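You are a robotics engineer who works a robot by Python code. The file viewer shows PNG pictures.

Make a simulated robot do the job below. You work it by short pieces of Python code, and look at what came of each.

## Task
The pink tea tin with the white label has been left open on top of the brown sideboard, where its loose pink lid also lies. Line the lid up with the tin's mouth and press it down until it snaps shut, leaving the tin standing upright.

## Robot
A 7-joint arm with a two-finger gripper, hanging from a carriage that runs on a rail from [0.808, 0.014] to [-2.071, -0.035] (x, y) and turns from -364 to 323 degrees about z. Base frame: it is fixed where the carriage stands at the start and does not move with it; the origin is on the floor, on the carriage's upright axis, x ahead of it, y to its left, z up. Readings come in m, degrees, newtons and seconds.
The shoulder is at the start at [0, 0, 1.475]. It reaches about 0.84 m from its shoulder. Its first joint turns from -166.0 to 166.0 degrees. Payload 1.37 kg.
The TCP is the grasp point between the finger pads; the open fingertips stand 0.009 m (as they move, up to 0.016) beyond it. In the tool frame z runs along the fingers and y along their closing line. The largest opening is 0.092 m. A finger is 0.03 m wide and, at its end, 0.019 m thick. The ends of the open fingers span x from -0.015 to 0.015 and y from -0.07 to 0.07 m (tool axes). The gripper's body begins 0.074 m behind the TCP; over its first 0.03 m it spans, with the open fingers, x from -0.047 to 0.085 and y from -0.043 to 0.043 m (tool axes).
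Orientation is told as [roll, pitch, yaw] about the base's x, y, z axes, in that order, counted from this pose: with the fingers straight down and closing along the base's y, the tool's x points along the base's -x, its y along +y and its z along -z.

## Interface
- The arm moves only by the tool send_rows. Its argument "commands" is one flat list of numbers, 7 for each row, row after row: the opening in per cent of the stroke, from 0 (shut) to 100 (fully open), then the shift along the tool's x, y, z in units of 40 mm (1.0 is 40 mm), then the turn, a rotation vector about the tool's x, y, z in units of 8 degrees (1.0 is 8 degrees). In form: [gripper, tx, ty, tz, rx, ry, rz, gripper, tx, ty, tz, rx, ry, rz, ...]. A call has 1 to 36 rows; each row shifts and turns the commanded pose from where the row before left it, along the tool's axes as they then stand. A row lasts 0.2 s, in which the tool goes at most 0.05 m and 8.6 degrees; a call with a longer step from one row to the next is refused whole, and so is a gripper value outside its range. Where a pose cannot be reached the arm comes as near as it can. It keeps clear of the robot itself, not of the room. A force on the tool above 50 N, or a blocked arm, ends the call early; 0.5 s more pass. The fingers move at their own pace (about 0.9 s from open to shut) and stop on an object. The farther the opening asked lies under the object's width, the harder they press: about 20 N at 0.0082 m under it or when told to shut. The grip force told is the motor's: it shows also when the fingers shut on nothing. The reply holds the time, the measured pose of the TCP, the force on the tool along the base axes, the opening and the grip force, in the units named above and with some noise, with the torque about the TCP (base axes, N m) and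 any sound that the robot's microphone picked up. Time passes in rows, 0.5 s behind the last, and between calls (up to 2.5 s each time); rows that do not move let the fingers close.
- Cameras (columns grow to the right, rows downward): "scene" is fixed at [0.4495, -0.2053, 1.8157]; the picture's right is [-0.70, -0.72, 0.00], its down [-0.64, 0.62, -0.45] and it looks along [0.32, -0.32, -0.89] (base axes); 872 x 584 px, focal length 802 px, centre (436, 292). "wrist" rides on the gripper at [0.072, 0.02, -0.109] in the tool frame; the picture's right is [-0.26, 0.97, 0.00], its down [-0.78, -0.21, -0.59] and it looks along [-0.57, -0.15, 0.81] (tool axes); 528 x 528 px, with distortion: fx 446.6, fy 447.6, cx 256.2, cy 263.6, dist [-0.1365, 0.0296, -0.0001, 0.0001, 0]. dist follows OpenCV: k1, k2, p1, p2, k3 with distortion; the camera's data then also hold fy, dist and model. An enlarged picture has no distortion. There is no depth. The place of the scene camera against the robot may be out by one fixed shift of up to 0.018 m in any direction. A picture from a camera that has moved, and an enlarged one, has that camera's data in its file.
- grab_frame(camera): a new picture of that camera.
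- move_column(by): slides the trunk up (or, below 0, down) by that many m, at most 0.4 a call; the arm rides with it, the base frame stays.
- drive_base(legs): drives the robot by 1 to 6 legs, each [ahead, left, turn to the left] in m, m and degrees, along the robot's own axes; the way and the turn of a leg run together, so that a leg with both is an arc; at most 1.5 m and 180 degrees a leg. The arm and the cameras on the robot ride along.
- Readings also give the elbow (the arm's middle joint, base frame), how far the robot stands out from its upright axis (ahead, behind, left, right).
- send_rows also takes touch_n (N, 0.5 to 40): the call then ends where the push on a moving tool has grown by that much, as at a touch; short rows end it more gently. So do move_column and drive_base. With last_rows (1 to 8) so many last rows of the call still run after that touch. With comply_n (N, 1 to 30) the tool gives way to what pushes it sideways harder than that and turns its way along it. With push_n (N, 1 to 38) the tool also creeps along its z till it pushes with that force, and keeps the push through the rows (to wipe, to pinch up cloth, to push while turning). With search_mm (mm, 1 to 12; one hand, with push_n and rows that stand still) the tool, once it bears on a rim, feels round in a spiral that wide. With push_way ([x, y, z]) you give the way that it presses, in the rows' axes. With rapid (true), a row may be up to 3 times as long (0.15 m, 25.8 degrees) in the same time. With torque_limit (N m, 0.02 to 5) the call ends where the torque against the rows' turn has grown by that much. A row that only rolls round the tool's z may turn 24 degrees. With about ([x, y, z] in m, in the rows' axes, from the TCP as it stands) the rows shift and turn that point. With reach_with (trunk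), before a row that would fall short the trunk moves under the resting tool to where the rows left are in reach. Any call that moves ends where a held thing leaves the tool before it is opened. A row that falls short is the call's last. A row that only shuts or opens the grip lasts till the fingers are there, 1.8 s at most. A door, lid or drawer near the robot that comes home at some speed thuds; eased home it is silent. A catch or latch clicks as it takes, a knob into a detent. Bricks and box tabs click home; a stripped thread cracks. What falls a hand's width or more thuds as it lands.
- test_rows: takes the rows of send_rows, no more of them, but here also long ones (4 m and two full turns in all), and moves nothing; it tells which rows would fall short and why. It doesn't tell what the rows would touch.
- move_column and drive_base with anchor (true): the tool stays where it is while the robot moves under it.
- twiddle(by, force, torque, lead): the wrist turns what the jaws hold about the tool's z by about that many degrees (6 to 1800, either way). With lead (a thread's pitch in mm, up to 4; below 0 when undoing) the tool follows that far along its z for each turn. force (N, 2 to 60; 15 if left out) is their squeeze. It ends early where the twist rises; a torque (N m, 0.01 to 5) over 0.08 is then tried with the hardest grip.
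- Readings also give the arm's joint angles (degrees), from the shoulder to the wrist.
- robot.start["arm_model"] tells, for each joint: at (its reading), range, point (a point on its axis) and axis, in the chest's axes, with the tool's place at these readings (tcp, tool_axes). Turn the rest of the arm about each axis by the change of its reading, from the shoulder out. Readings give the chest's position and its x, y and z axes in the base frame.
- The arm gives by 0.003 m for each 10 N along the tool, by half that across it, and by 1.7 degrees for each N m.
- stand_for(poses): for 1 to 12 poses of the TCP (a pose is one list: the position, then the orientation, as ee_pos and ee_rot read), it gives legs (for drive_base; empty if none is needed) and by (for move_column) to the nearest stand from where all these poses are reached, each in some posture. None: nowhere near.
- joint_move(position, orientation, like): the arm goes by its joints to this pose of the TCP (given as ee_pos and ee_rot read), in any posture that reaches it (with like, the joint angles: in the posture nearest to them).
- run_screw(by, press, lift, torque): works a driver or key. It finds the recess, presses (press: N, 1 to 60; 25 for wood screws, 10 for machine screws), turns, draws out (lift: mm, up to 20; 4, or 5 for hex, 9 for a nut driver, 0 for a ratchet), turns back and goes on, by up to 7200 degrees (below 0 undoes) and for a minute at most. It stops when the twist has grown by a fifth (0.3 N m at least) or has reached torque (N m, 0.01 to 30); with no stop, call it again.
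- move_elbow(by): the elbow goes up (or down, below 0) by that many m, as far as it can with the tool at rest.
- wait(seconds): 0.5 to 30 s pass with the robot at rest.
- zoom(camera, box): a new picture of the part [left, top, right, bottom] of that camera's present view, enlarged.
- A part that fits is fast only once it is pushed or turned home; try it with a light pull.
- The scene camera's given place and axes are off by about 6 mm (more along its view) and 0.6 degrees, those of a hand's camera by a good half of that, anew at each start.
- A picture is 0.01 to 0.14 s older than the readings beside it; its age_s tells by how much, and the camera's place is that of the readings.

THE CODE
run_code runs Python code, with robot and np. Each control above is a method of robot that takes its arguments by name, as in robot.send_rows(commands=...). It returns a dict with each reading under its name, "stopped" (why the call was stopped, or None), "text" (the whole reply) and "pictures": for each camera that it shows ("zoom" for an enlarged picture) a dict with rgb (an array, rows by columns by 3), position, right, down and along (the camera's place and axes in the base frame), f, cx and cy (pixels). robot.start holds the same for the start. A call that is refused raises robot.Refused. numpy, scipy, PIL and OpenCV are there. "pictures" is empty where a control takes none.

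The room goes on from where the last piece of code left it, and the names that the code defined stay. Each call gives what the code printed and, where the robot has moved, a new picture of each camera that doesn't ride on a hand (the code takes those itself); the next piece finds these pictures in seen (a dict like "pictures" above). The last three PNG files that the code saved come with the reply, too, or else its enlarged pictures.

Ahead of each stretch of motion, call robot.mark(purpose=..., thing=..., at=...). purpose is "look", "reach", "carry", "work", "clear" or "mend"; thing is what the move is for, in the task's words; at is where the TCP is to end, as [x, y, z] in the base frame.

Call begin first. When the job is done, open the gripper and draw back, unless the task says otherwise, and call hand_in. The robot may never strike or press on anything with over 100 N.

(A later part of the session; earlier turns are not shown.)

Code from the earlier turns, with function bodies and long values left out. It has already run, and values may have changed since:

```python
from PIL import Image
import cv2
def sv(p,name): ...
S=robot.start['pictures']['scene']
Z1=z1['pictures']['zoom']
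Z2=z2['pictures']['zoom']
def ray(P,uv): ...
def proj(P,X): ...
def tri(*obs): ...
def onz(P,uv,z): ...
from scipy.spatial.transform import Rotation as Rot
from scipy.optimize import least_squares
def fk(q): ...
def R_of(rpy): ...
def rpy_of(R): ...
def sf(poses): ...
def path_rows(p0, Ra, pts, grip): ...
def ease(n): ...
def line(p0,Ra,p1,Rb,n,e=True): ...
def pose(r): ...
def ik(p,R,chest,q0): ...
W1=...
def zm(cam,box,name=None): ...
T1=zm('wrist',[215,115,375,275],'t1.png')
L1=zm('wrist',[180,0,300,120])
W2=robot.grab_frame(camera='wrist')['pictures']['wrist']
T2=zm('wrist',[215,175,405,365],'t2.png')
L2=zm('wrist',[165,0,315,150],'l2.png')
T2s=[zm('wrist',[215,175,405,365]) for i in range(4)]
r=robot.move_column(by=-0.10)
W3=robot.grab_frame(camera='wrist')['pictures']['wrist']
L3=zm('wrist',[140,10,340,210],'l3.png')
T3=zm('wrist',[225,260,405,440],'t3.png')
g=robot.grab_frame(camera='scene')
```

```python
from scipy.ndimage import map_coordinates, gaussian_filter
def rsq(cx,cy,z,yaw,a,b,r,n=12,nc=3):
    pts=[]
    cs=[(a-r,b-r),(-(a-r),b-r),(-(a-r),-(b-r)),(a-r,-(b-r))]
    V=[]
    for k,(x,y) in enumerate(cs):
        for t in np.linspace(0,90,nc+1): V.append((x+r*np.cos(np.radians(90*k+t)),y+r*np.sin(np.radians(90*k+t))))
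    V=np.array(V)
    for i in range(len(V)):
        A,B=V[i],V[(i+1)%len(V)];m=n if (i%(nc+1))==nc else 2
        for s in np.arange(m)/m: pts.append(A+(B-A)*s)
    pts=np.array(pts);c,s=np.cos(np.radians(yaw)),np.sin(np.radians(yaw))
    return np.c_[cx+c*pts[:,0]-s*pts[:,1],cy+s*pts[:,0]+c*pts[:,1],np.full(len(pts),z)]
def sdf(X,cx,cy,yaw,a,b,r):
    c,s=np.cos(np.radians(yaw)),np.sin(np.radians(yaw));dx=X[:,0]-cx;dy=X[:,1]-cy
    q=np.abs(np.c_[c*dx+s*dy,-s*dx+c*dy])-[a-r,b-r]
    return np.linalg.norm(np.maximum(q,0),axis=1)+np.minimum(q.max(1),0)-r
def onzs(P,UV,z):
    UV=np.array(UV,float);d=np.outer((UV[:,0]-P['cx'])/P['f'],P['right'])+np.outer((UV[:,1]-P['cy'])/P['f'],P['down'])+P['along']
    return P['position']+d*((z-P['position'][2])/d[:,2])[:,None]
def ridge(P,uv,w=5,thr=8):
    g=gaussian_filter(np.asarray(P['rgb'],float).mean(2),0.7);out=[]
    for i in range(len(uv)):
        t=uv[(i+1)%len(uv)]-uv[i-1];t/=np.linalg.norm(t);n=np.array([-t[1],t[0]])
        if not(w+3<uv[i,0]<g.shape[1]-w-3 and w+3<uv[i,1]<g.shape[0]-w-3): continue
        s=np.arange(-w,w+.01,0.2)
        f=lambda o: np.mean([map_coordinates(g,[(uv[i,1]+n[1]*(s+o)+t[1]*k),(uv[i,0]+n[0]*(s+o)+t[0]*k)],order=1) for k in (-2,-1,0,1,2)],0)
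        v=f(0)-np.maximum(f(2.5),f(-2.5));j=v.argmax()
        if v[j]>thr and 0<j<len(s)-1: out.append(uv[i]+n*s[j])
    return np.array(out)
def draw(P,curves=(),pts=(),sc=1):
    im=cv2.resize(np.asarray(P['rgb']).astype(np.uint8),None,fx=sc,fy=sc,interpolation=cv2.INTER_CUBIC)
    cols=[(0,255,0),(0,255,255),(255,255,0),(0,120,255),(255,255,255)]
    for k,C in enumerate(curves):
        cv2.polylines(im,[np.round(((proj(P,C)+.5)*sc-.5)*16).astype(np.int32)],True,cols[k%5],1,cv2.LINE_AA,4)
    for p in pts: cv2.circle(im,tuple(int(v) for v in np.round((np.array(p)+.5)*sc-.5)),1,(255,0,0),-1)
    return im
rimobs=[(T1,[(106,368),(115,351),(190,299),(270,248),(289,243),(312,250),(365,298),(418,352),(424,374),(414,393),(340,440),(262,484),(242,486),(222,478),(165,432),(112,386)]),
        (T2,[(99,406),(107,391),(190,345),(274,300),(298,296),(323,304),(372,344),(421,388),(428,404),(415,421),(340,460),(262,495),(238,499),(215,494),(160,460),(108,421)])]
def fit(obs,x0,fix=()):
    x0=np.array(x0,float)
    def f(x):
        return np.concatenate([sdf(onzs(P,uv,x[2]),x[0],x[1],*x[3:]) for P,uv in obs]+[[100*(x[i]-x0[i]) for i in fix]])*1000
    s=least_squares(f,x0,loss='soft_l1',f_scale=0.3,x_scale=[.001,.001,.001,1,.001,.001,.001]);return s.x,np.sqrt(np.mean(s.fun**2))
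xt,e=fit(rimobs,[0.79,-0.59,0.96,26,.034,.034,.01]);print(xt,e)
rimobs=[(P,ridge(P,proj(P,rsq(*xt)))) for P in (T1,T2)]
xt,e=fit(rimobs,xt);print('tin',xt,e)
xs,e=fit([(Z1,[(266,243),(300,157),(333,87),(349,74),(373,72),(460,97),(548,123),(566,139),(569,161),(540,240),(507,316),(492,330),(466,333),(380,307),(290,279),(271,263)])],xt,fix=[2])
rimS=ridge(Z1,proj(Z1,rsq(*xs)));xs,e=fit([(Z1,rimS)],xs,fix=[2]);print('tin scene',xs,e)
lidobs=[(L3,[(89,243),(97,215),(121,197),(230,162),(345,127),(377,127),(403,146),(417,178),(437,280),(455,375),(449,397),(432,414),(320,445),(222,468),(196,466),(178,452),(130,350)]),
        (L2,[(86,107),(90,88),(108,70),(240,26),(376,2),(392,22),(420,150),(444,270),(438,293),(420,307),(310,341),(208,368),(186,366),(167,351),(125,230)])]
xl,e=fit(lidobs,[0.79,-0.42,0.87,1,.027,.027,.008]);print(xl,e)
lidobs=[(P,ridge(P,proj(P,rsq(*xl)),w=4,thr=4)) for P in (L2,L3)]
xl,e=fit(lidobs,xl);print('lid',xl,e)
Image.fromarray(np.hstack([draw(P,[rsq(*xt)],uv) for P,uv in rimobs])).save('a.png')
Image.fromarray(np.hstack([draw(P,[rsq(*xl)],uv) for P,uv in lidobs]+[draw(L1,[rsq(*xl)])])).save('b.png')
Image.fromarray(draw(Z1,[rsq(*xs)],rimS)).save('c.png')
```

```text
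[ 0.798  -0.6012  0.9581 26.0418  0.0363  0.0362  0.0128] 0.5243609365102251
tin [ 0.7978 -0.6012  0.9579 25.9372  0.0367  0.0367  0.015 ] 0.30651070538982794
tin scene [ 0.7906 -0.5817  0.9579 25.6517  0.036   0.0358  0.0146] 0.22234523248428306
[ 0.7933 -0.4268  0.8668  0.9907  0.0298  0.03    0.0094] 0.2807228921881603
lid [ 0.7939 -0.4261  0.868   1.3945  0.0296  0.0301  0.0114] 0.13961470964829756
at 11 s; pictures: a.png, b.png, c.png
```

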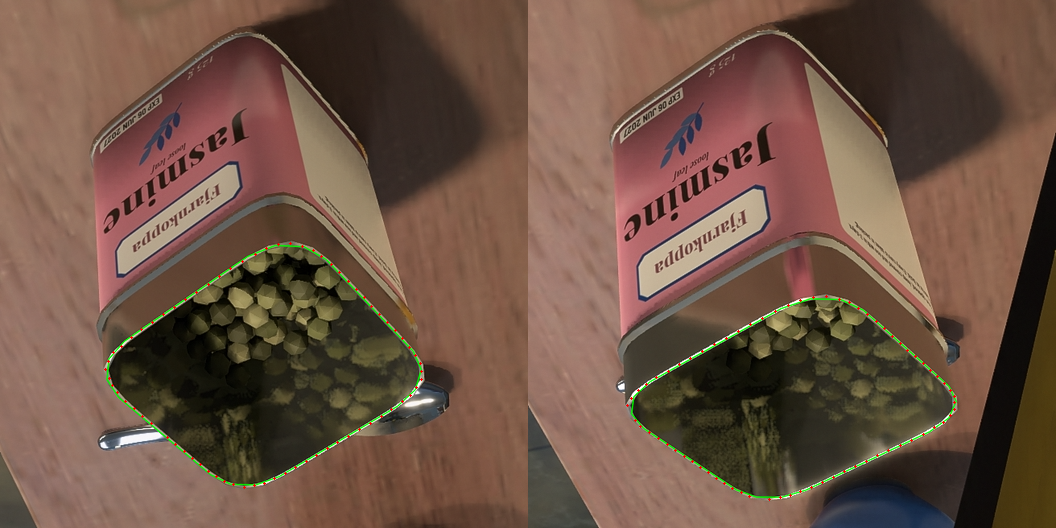

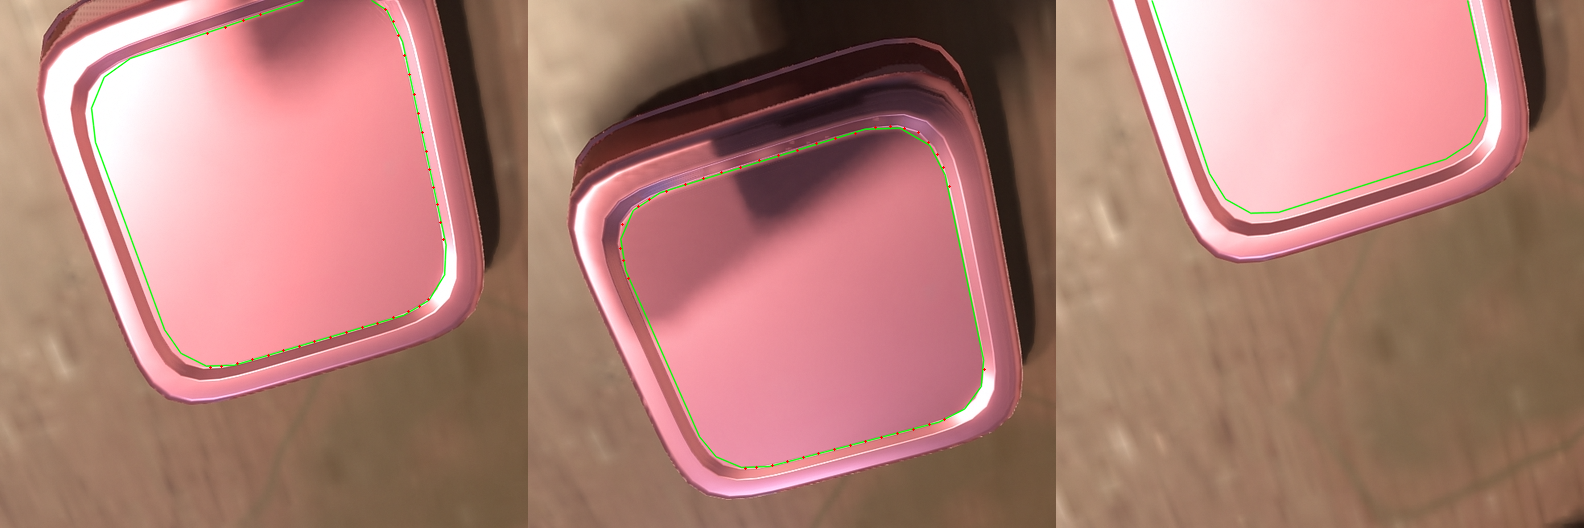

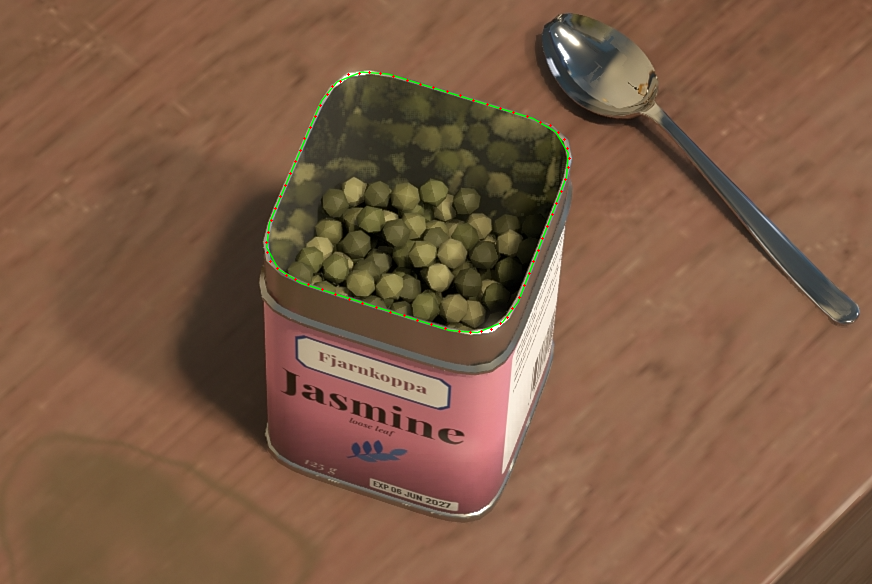

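```python
lidman=[(L3,[(89,243),(97,215),(121,197),(230,162),(345,127),(377,127),(403,146),(417,178),(437,280),(455,375),(449,397),(432,414),(320,445),(222,468),(196,466),(178,452),(130,350)]),
        (L2,[(86,107),(90,88),(108,70),(376,2),(392,22),(420,150),(444,270),(438,293),(420,307),(310,341),(208,368),(186,366),(167,351),(125,230)])]
p3,R3=pose(r)
def fing(p,R,w,ztip=0.009):
    return [p+np.array([[-.015,s*w/2,-0.05],[-.015,s*w/2,ztip],[.015,s*w/2,ztip],[.015,s*(w/2+0.019),ztip],[.015,s*w/2,ztip],[.015,s*w/2,-0.05]])@R.T for s in (-1,1)]
FA=zm('wrist',[0,215,120,335]);FB=zm('wrist',[395,120,515,240])
Image.fromarray(np.hstack([draw(P,fing(p3,R3,0.0914)) for P in (FA,FB,W3)])).save('a.png')
cur=[rsq(xl[0],xl[1],z,1.2,.0385,.0385,.016,nc=4) for z in (0.868,0.853)]
Image.fromarray(draw(L3,cur,sc=2)).save('b.png')
cur=[rsq(xt[0],xt[1],z,xt[3],.0378,.0378,.015,nc=4) for z in (0.943,0.853)]
Image.fromarray(np.hstack([draw(P,cur+[rsq(*xt)]) for P in (T1,T2,T3)])).save('c.png')
print(R3.T@(W3['position']-p3))
```

```text
[ 0.0714  0.0181 -0.1082]
at 11 s; pictures: a.png, b.png, c.png
```

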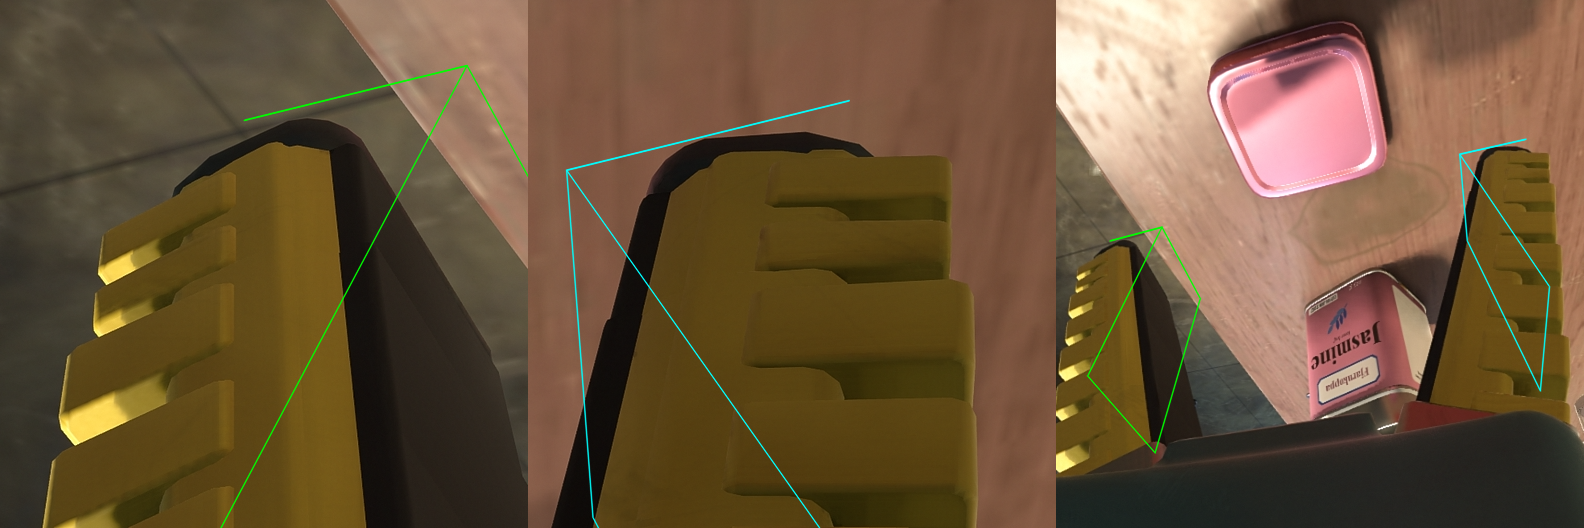

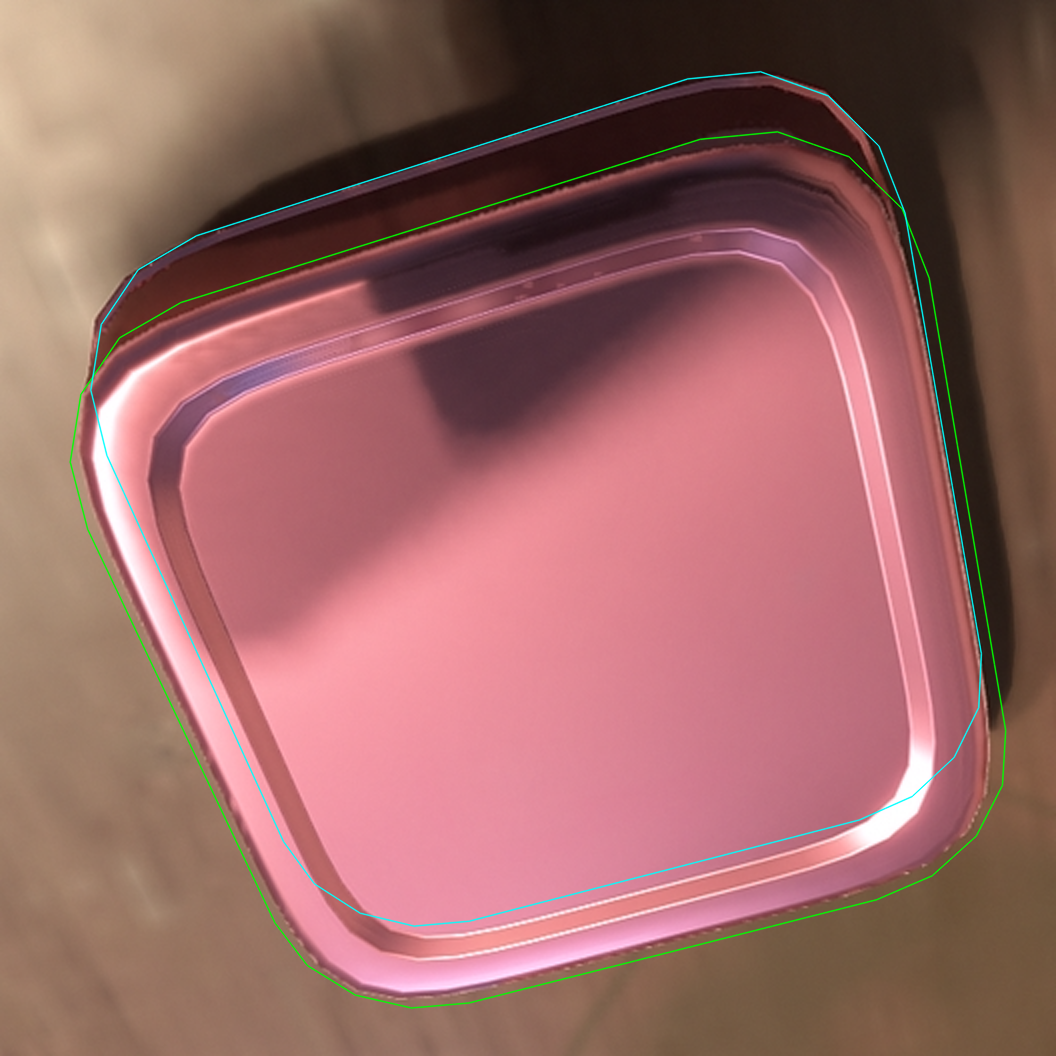

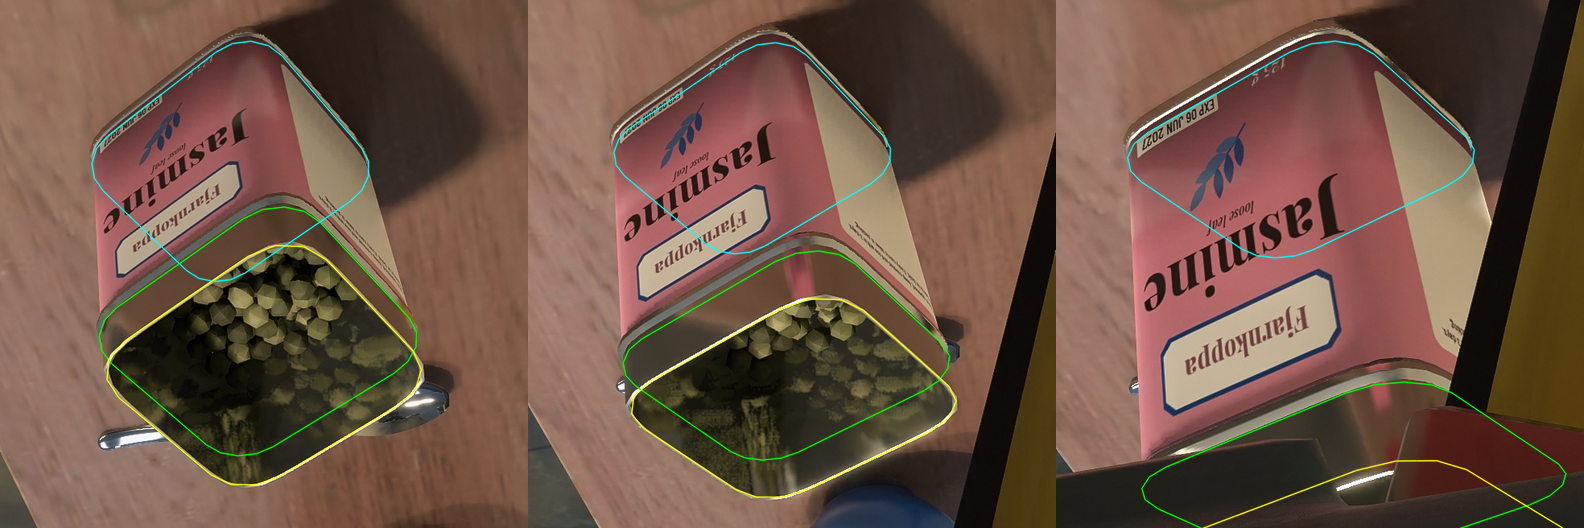

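```python
CT=dict(position=np.array([0.072,0.02,-0.109]),right=R3.T@W3['right'],down=R3.T@W3['down'],along=R3.T@W3['along'])
print(CT)
def intool(P): Q=dict(P);Q.update(CT);return Q
def onx(P,uv,x):
    o,d=ray(intool(P),uv);return o+d*(x-o[0])/d[0]
print('left yellow/black near edge',[onx(FA,p,.015) for p in [(331,152),(348,340),(366,525)]],onx(W3,(95,440),.015))
print('left pad near edge',[onx(FA,p,.015) for p in [(360,145),(395,340),(425,525)]],onx(W3,(110,440),.015))
print('left far edge',[onx(W3,p,-.015) for p in [(120,325),(144,435)]])
print('right pad edge',[onx(FB,p,.015) for p in [(160,143),(135,162),(117,198),(77,320),(22,525)]],onx(W3,(361,398),.015))
print('right yellow edge',[onx(FB,p,.015) for p in [(143,194),(66,525)]],onx(W3,(375,400),.015))
FA2=zm('wrist',[0,225,230,455]);FB2=zm('wrist',[268,140,528,400])
Image.fromarray((255*(np.hstack([FA2['rgb'],FB2['rgb']])/255.)**0.55).astype(np.uint8)).save('a.png')
for pitch in (0,-2,-3,-4,-5,-6,-8):
    for z in (1.03,0.99,0.955):
        rw=path_rows(p3,R3,line(p3,R3,[0.798,-0.601,z],R_of([0,pitch,-64]),10),100)
        print(pitch,z,robot.test_rows(commands=rw)['text'][:230])
```

```text
{'position': array([ 0.072,  0.02 , -0.109]), 'right': array([-0.2615,  0.9653, -0.0003]), 'down': array([-0.7802, -0.2116, -0.5886]), 'along': array([-0.5682, -0.1536,  0.8084])}
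left yellow/black near edge [array([ 0.015 , -0.0528,  0.0007]), array([ 0.015 , -0.0423, -0.0241]), array([ 0.015 , -0.0348, -0.0417])] [ 0.015  -0.0235 -0.0681]
left pad near edge [array([ 0.015 , -0.0504,  0.0007]), array([ 0.015 , -0.0387, -0.0252]), array([ 0.015 , -0.0311, -0.0426])] [ 0.015  -0.0206 -0.0685]
left far edge [array([-0.015 , -0.0504, -0.0029]), array([-0.015 , -0.0324, -0.047 ])]
right pad edge [array([0.015 , 0.0561, 0.0089]), array([0.015 , 0.0538, 0.0069]), array([0.015 , 0.0511, 0.0023]), array([ 0.015 ,  0.0444, -0.0122]), array([ 0.015 ,  0.036 , -0.0316])] [ 0.015   0.0208 -0.0678]
right yellow edge [array([0.015 , 0.0527, 0.002 ]), array([ 0.015 ,  0.0381, -0.0324])] [ 0.015   0.0228 -0.0686]
0 1.03 every row is in reach
0 0.99 would fall short: row 10 (row 10: the arm is stretched; short by 0.006 m and 1.0 degrees; no clear posture reaches the last pose from here; it does with the tool turned by [-13.0, -7.0, 0.0] degrees about the base axes; with reach
0 0.955 would fall short: row 10 (row 10: the arm is stretched; short by 0.008 m and 1.0 degrees; no clear posture reaches the last pose from here; it does with the tool turned by [-13.0, -7.0, 0.0] degrees about the base axes; with reach
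-2 1.03 every row is in reach
-2 0.99 every row is in reach
-2 0.955 every row is in reach
-3 1.03 every row is in reach
-3 0.99 every row is in reach
-3 0.955 every row is in reach
-4 1.03 every row is in reach
-4 0.99 every row is in reach
-4 0.955 every row is in reach
-5 1.03 every row is in reach
-5 0.99 every row is in reach
-5 0.955 every row is in reach
-6 1.03 every row is in reach
-6 0.99 every row is in reach
-6 0.955 every row is in reach
-8 1.03 every row is in reach
-8 0.99 every row is in reach
-8 0.955 every row is in reach
at 11 s; pictures: scene, a.png
```

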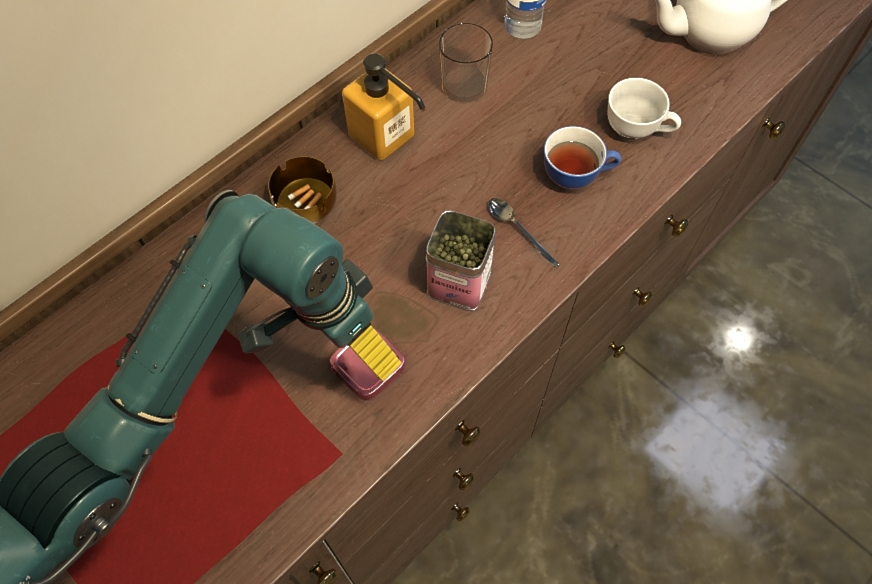

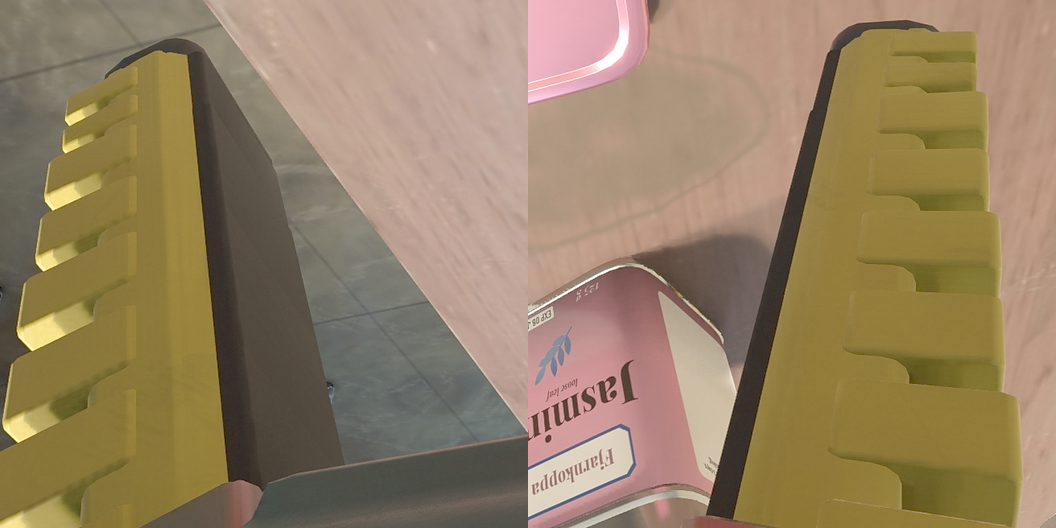

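```python
def edge(P,uv,w=4,thr=4):
    g=gaussian_filter(np.asarray(P['rgb'],float),(0.8,0.8,0));out=[]
    for i in range(len(uv)):
        t=uv[(i+1)%len(uv)]-uv[i-1];t/=np.linalg.norm(t);n=np.array([-t[1],t[0]])
        if not(w+3<uv[i,0]<g.shape[1]-w-3 and w+3<uv[i,1]<g.shape[0]-w-3): continue
        s=np.arange(-w,w+.01,0.2)
        f=lambda o: np.array([np.mean([map_coordinates(g[...,c],[(uv[i,1]+n[1]*(s+o)+t[1]*k),(uv[i,0]+n[0]*(s+o)+t[0]*k)],order=1) for k in (-2,0,2)],0) for c in range(3)])
        v=np.linalg.norm(f(.7)-f(-.7),axis=0);j=v.argmax()
        if v[j]>thr and 0<j<len(s)-1: out.append(uv[i]+n*s[j])
    return np.array(out)
# rectify the pictures on planes and match patches
def rect(P,O,ex,ey,nx,ny,res):
    gx,gy=np.meshgrid((np.arange(nx)-nx/2)*res,(np.arange(ny)-ny/2)*res)
    X=O+gx.reshape(-1,1)*ex+gy.reshape(-1,1)*ey;uv=proj(P,X).reshape(ny,nx,2).astype(np.float32)
    return cv2.remap(np.asarray(P['rgb']).astype(np.uint8),uv[...,0],uv[...,1],cv2.INTER_CUBIC),uv
ya=np.radians(25.9);ex=np.array([np.cos(ya),np.sin(ya),0]);ey=np.array([-np.sin(ya),np.cos(ya),0]);ez=np.array([0,0,1.])
ims=[];uvs=[]
for P,c in ((T1,xt),(T2,xt),(T3,xt),(Z1,xs)):
    im,uv=rect(P,np.array([c[0],c[1],0.9])+ey*0.037,-ex,-ez,400,620,0.0002);ims.append(im);uvs.append(uv)
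Image.fromarray(np.hstack(ims)).save('a.png')
gs=[cv2.GaussianBlur(cv2.cvtColor(i,cv2.COLOR_RGB2GRAY),(0,0),1.5).astype(np.float32) for i in ims]
ims2=[rect(P,np.array([0.80,-0.49,0.85])+o,np.array([1.,0,0]),np.array([0,-1.,0]),400,400,0.0006)[0] for P,o in ((W1,0),(W2,0),(W3,0),(S,np.array([-.007,.019,0])))]
Image.fromarray(np.hstack(ims2)).save('b.png')
```

```text
at 11 s; pictures: a.png, b.png
```

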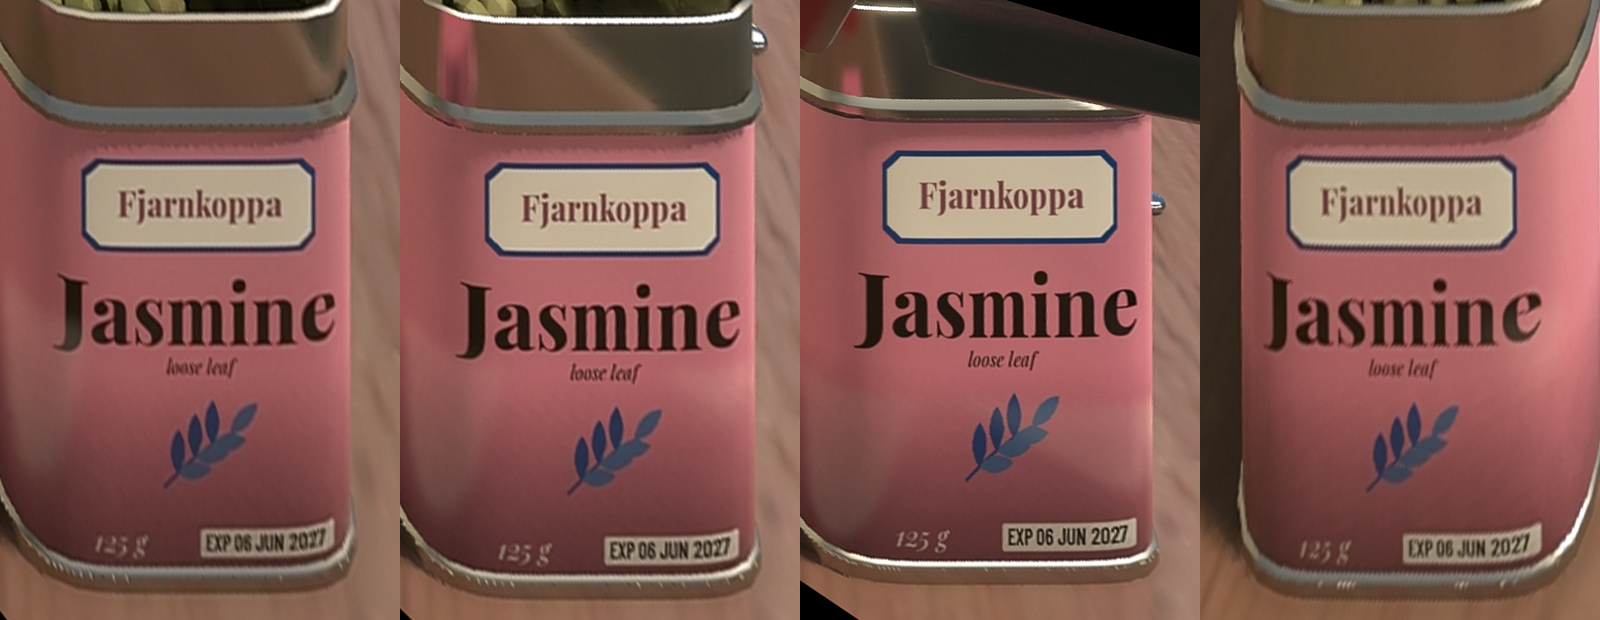

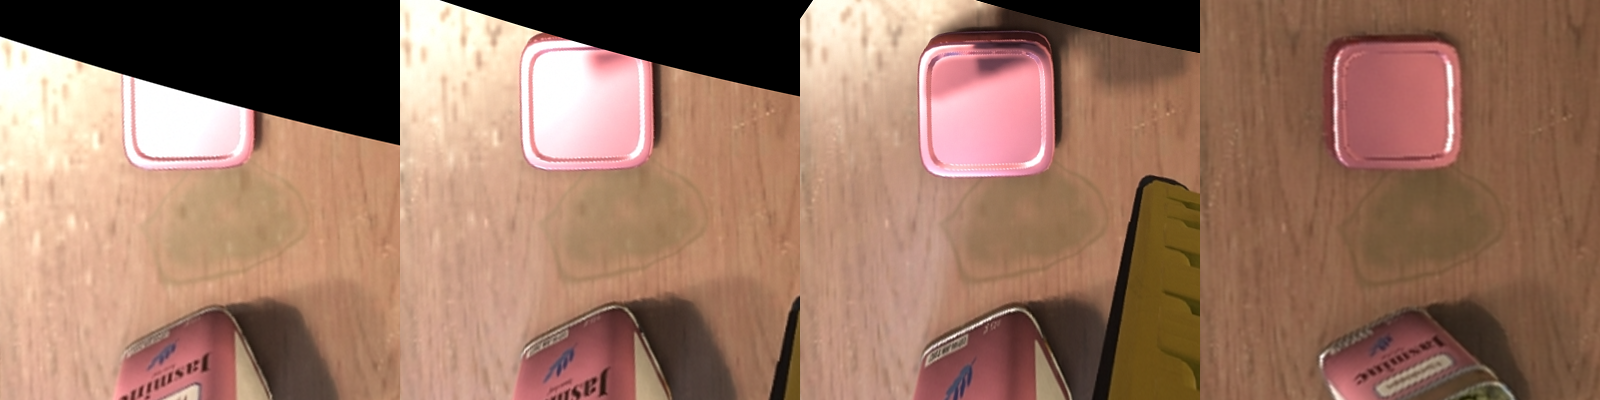

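```python
def hp(im,s1,s2):
    g=cv2.cvtColor(im,cv2.COLOR_RGB2GRAY).astype(np.float32);return cv2.GaussianBlur(g,(0,0),s1)-cv2.GaussianBlur(g,(0,0),s2)
def match(A,B,x,y,h,s):
    if x-h-s<0 or y-h-s<0 or x+h+s>=B.shape[1] or y+h+s>=B.shape[0]: return None
    m=cv2.matchTemplate(B[y-h-s:y+h+s+1,x-h-s:x+h+s+1],A[y-h:y+h+1,x-h:x+h+1],cv2.TM_CCOEFF_NORMED)
    j,i=np.unravel_index(m.argmax(),m.shape)
    if min(i,j)==0 or max(i,j)==2*s: return None
    dx=(m[j,i-1]-m[j,i+1])/2/(m[j,i-1]-2*m[j,i]+m[j,i+1]);dy=(m[j-1,i]-m[j+1,i])/2/(m[j-1,i]-2*m[j,i]+m[j+1,i])
    return x+i-s+dx,y+j-s+dy,m[j,i]
def look(uv,x,y): return np.array([map_coordinates(uv[...,c],[[y],[x]],order=1)[0] for c in (0,1)])
hs=[hp(i,1.5,15) for i in ims];PT=[(T1,1),(T2,2),(T3,3),(Z1,0)]
face=[]
for x,y in [(135,205),(200,208),(265,208),(130,325),(185,325),(240,300),(275,325),(205,372),(220,440),(190,470),(240,550),(130,550)]:
    o=[]
    for k in range(4):
        m=match(hs[1],hs[k],x,y,22,20)
        if m and m[2]>.75: o.append((PT[k][0],PT[k][1],look(uvs[k],m[0],m[1])))
    if len(o)>2: face.append((o,[-(x-200)*.0002,0.9-(y-310)*.0002]))
PW=[(W1,1),(W2,2),(W3,3),(S,0)]
rs=[rect(P,np.array([0.82,-0.52,0.85])+o,np.array([1.,0,0]),np.array([0,-1.,0]),520,560,0.0007) for P,o in ((W1,0),(W2,0),(W3,0),(S,np.array([-.007,.019,0])))]
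hs=[hp(i[0],1.5,7) for i in rs];tab=[]
def inpoly(poly,uv): return cv2.pointPolygonTest(np.array(poly,np.float32),(float(uv[0]),float(uv[1])),True)
free=[(3,3),(525,3),(525,140),(420,140),(360,400),(140,430),(85,235),(3,235)]
for x in range(40,490,28):
  for y in range(40,530,28):
    X=np.array([0.82+(x-260)*.0007,-0.52-(y-280)*.0007,0.85])
    if X[0]<0.69 or X[0]>0.96 or (abs(X[0]-.796)<.06 and abs(X[1]+.43)<.06) or (abs(X[0]-.798)<.075 and X[1]<-.535): continue
    if inpoly(free,rs[1][1][y,x])<20: continue
    a=hs[1][y-16:y+17,x-16:x+17];gy,gx=np.gradient(a);ev=np.linalg.eigvalsh(np.cov(gx.ravel(),gy.ravel()))
    if ev[0]<0.15*ev[1]: continue
    o=[]
    for k in range(4):
        if k<3 and inpoly(free,rs[k][1][y,x])<18: continue
        m=match(hs[1],hs[k],x,y,16,10)
        if m and m[2]>.7: o.append((PW[k][0],PW[k][1],look(rs[k][1],m[0],m[1])))
    if len(o)>2: tab.append((o,X[:2]))
print(len(face),len(tab))
lidbot=[(L3,3,[(50,158),(68,137),(98,121),(200,88),(300,57),(345,42),(382,38),(412,48),(434,72)]),(Z2,0,[(266,318),(320,372),(390,439),(418,453),(445,448),(520,384),(588,318),(597,298)])]
lidin=[(lidman[0][0],3,lidman[0][1]+list(map(tuple,lidobs[1][1]))),(lidman[1][0],2,lidman[1][1]+list(map(tuple,lidobs[0][1]))),(Z2,0,[(290,270),(296,254),(350,203),(408,154),(426,148),(443,153),(500,200),(553,248),(559,264),(554,281),(495,337),(434,391),(416,398),(398,391)])]
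rims=[(T1,1,rimobs[0][1]),(T2,2,rimobs[1][1]),(Z1,0,rimS)]
Rt={1:R3,2:R3,3:R3}
prior={1:np.array([.8162,-.3236,1.2698])-W1['position'],2:np.array([.8162,-.3236,1.1599])-W2['position'],3:np.array([.8162,-.3236,1.0600])-W3['position']}
def cam(P,k,x):
    Q=dict(P);c=x[6+6*k:12+6*k];dp=c[:3]*1e-3;dr=np.radians(c[3:])
    if k>0: dp=dp+Rt[k]@x[:3]*1e-3+prior[k];dr=dr+Rt[k]@np.radians(x[3:6])
    M=Rot.from_rotvec(dr).as_matrix();Q['position']=P['position']+dp
    for n in ('right','down','along'): Q[n]=M@P[n]
    Q['cx']=P['cx']-.5;Q['cy']=P['cy']-.5
    return Q
def bundle(NS):
    nb=6+6*NS
    g0=np.r_[797.8,-601.2,957.9,25.9,36.5,15,37, 793.6,-426.4,867.5,1.2,30,11,38,16, 850]
    x0=np.r_[np.zeros(nb),g0,np.ravel([f[1] for f in face])*1e3,np.ravel([t[1] for t in tab])*1e3]
    def res(x):
        C={}
        def c(P,k):
            if id(P) not in C: C[id(P)]=cam(P,k,x)
            return C[id(P)]
        g=x[nb:nb+16]*1e-3;ty=g[3]*1e3;ly=g[10]*1e3;F=x[nb+16:].reshape(-1,2)*1e-3
        out=[x[:3]/[1.5,.5,2],x[3:6]/.3,x[6:9]/12,x[9:12]/.5]
        for k in range(1,NS): out+=[x[6+6*k:9+6*k]/.45,x[9+6*k:12+6*k]/.06]
        for P,k,uv in rims: out.append(sdf(onzs(c(P,k),uv,g[2]),g[0],g[1],ty,g[4],g[4],g[5])/.0006)
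        for P,k,uv in lidin: out.append(sdf(onzs(c(P,k),uv,g[9]),g[7],g[8],ly,g[11],g[11],g[12])/.0005)
        for P,k,uv in lidbot: out.append(sdf(onzs(c(P,k),uv,g[15]+.0005),g[7],g[8],ly,g[13],g[13],g[14])/.0005)
        a=np.radians(ty);ex=np.array([np.cos(a),np.sin(a),0]);ey=np.array([-np.sin(a),np.cos(a),0])
        for (o,_),f in zip(face,F):
            X=np.array([g[0],g[1],f[1]])+ex*f[0]+ey*g[6]
            for P,k,uv in o: out.append((proj(c(P,k),X)[0]-uv)/.7)
        for (o,_),f in zip(tab,F[len(face):]):
            for P,k,uv in o: out.append((proj(c(P,k),np.r_[f,g[15]])[0]-uv)/.5)
        return np.concatenate(out)
    s=least_squares(res,x0,loss='soft_l1',max_nfev=40);sd=np.sqrt(np.diag(np.linalg.pinv(s.jac.T@s.jac)))
    print('rms',np.sqrt(np.mean(s.fun**2)));print(s.x[:nb].reshape(-1,6).round(2))
    for n,v,e in zip('tx ty tz tyaw ta tr tface lx ly lz lyaw la lr lA lR ztab'.split(),s.x[nb:],sd[nb:]): print(n,round(v,2),round(e,2))
    return s.x,s.x[nb:nb+16]
XB,GB=bundle(4)
```

```text
12 44
rms 0.37361116387364407
[[ 0.1   0.01 -0.07 -0.1   0.26  0.11]
 [-7.64 -8.63 -1.21 -0.42 -0.85  0.15]
 [-0.04  0.16 -0.24  0.05  0.    0.  ]
 [-0.04 -0.04  0.46 -0.05  0.01 -0.01]
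 [ 0.09 -0.1  -0.11  0.01 -0.02  0.01]]
tx 798.47 1.51
ty -597.84 1.89
tz 959.78 2.19
tyaw 25.71 0.33
ta 36.28 0.15
tr 14.72 0.33
tface 37.01 0.24
lx 794.2 0.92
ly -426.9 1.65
lz 863.87 2.35
lyaw 1.18 0.37
la 30.55 0.15
lr 11.39 0.39
lA 38.41 0.31
lR 13.56 1.04
ztab 846.66 2.38
at 11 s; pictures: none, as the robot has not moved
```

```python
pc=np.array([0.7983,-0.4135,0.9655]);Rc=R_of([-0.1,-10.1,-89.4])
Rg=R_of([0,-3.5,-88.8]);pg=np.array([0.7942,-0.4269,0.866])
n=10;ss=ease(n);pts=[]
rv=Rot.from_matrix(Rc.T@Rg).as_rotvec()
for s in ss:
    u=min(1,s/0.7);u=1-(1-u)**1.5
    pts.append((np.r_[pc[:2]+(pg-pc)[:2]*u,pc[2]+(pg-pc)[2]*s],Rc@Rot.from_rotvec(rv*u).as_matrix()))
rows=path_rows(pc,Rc,pts,100)
print(robot.test_rows(commands=rows)['text'])
robot.mark(purpose='reach',thing='pink lid',at=pg.tolist())
r=robot.send_rows(commands=rows);print(r['text']);r4=r
W4=robot.grab_frame(camera='wrist')['pictures']['wrist'];sv(W4,'w4.png')
L4=zm('wrist',[60,70,440,450],'l4.png');G4=zm('scene',[310,300,430,420],'g4.png')
```

```text
every row is in reach
clock: 13.9
ee_pos: [0.794, -0.427, 0.8653]
ee_rot: [0.0, -3.6, -88.8]
ft_force: [-0.3, 0.1, -1.0]
torque: [-0.03, 0.01, -0.02]
gripper_width: 0.0914
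gripper_force: 0.2
joint angles: [80.9, -9.0, 70.5, 38.9, -0.4, -96.8, 7.3]
elbow: [0.8113, -0.1146, 1.0702]
joints allow a turn about the tool's z of: [160.0, -170.0]
trunk travel left (down, up): [-0.304, 0.356]
robot x, y, heading: [0.7889, 0.0154, -0.5]
stands out: [0.344, 0.094, 0.097, 0.482]
chest position: [0.7916, 0.0136, 1.268]
chest axes: [[1.0, -0.0092, 0.0], [0.0092, 1.0, 0.0], [0.0, 0.0, 1.0]]
at 14 s; pictures: scene, w4.png, l4.png, g4.png
```

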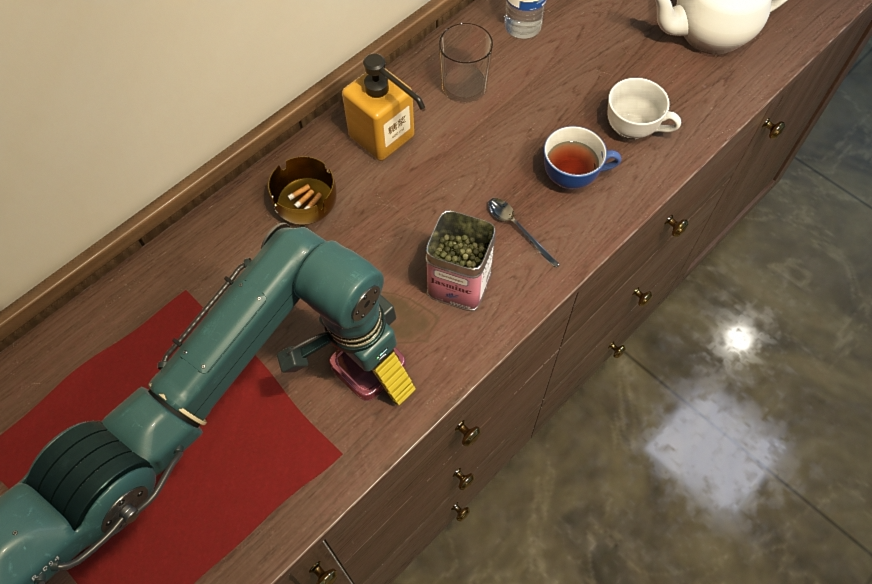

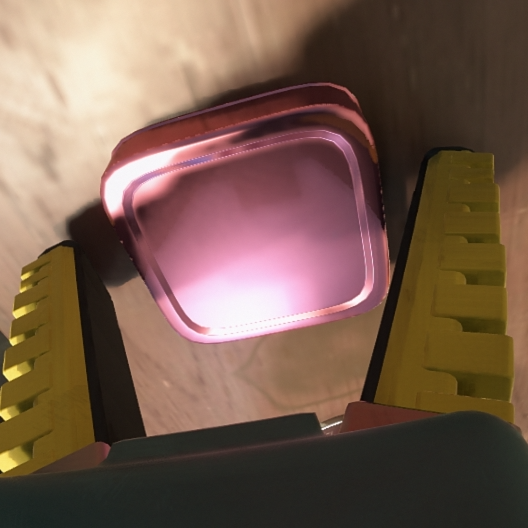

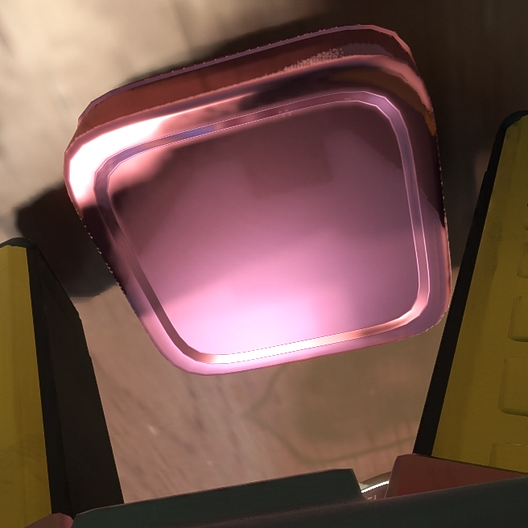

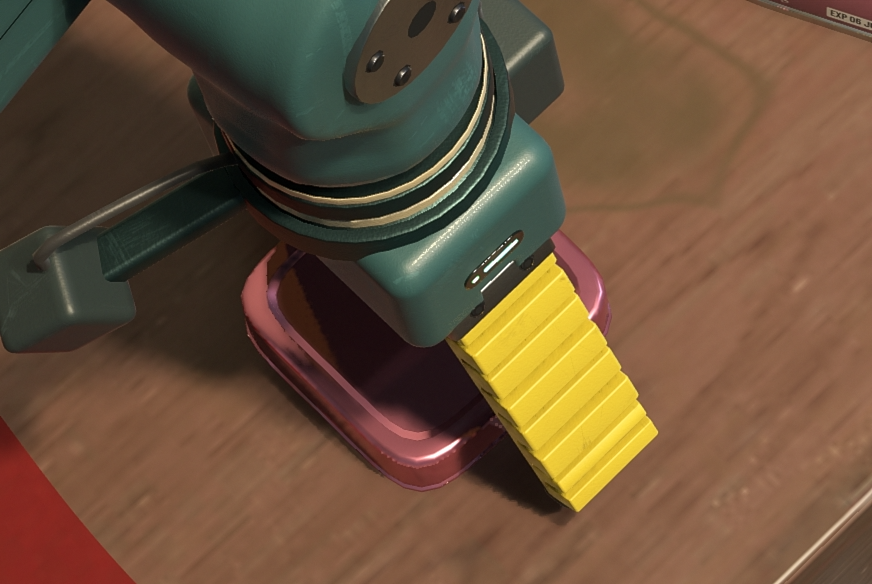

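```python
Rt[4]=Rg;prior[4]=np.zeros(3)
off=np.array([0.072,0.02,-0.109])
print(W4['position']-Rg@off)
prior[4]=((np.array(r4['ee_pos'])+pg)/2+Rg@off-W4['position'])*0.6
m4=[(107,189),(113,169),(132,154),(230,128),(337,100),(364,100),(386,113),(399,139),(409,215),(418,289),(411,310),(393,322),(300,341),(232,355),(205,355),(183,341),(140,262)]
lidin.append((L4,4,m4))
lidbot.append((L4,4,[(79,120),(90,102),(112,88),(220,58),(340,26),(374,25),(399,36),(412,58)]))
XB,GB=bundle(5)
g=GB*1e-3
Q4=cam(L4,4,XB)
Image.fromarray(draw(Q4,[rsq(g[7],g[8],g[9],GB[10],g[11],g[11],g[12],nc=4),rsq(g[7],g[8],g[15],GB[10],g[13],g[13],g[14],nc=4)],sc=2)).save('a.png')
```

```text
[ 0.7943 -0.4257  0.8646]
rms 0.3848031589232824
[[-0.06  0.01 -0.86 -0.17  0.3   0.1 ]
 [-6.94 -9.45 -2.28 -0.37 -0.9   0.16]
 [-0.    0.16 -0.44  0.06 -0.    0.  ]
 [ 0.09  0.08  0.5  -0.05  0.01 -0.01]
 [ 0.35  0.1   0.11  0.   -0.02  0.01]
 [-0.58 -0.45 -0.13  0.    0.01 -0.  ]]
tx 799.0 1.47
ty -596.93 1.9
tz 960.87 2.29
tyaw 25.7 0.33
ta 36.18 0.14
tr 14.67 0.32
tface 36.94 0.23
lx 794.78 0.9
ly -426.27 1.64
lz 865.44 2.33
lyaw 1.12 0.35
la 30.45 0.13
lr 11.16 0.37
lA 38.24 0.27
lR 13.47 0.88
ztab 848.02 2.4
at 14 s; pictures: a.png
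```

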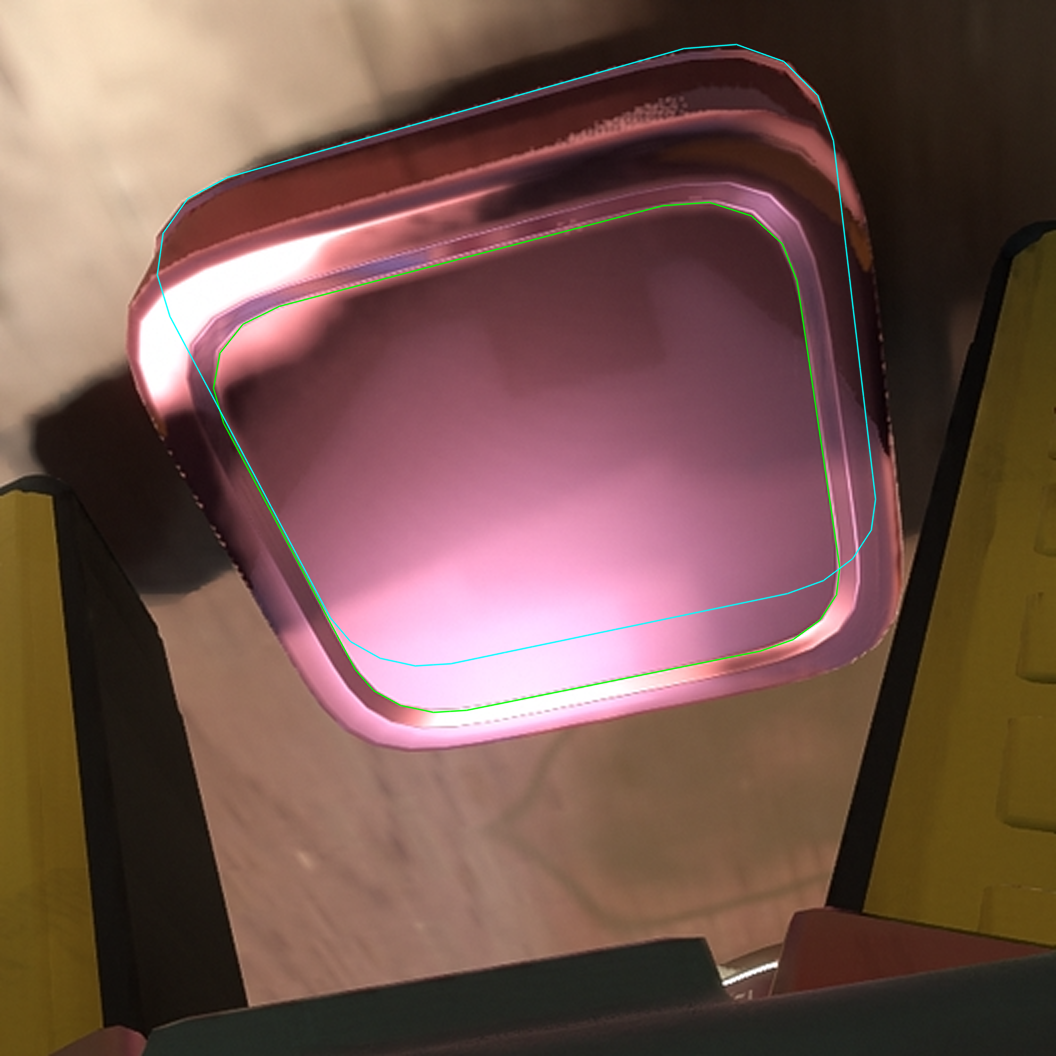

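```python
robot.mark(purpose='reach',thing='pink lid',at=pg.tolist())
r=robot.send_rows(commands=[0,0,0,0,0,0,0]*2);print(r['text']);r5=r
W5=robot.grab_frame(camera='wrist')['pictures']['wrist'];sv(W5,'w5.png')
L5=zm('wrist',[60,70,440,450],'l5.png');G5=zm('scene',[310,300,430,420],'g5.png')
```

```text
clock: 14.8
ee_pos: [0.7939, -0.427, 0.8652]
ee_rot: [0.1, -3.7, -88.9]
ft_force: [-0.3, -0.7, 0.0]
mean force: [0.17, 0.21, -0.05]
torque: [0.01, -0.02, -0.01]
gripper_width: 0.0779
gripper_force: 19.7
joint angles: [80.9, -9.1, 70.5, 39.0, -0.4, -96.7, 7.3]
elbow: [0.8113, -0.1146, 1.0702]
joints allow a turn about the tool's z of: [160.0, -170.0]
trunk travel left (down, up): [-0.304, 0.356]
robot x, y, heading: [0.7889, 0.0154, -0.5]
stands out: [0.344, 0.094, 0.097, 0.482]
chest position: [0.7916, 0.0136, 1.268]
chest axes: [[1.0, -0.0092, 0.0], [0.0092, 1.0, 0.0], [0.0, 0.0, 1.0]]
at 15 s; pictures: scene, w5.png, l5.png, g5.png
```

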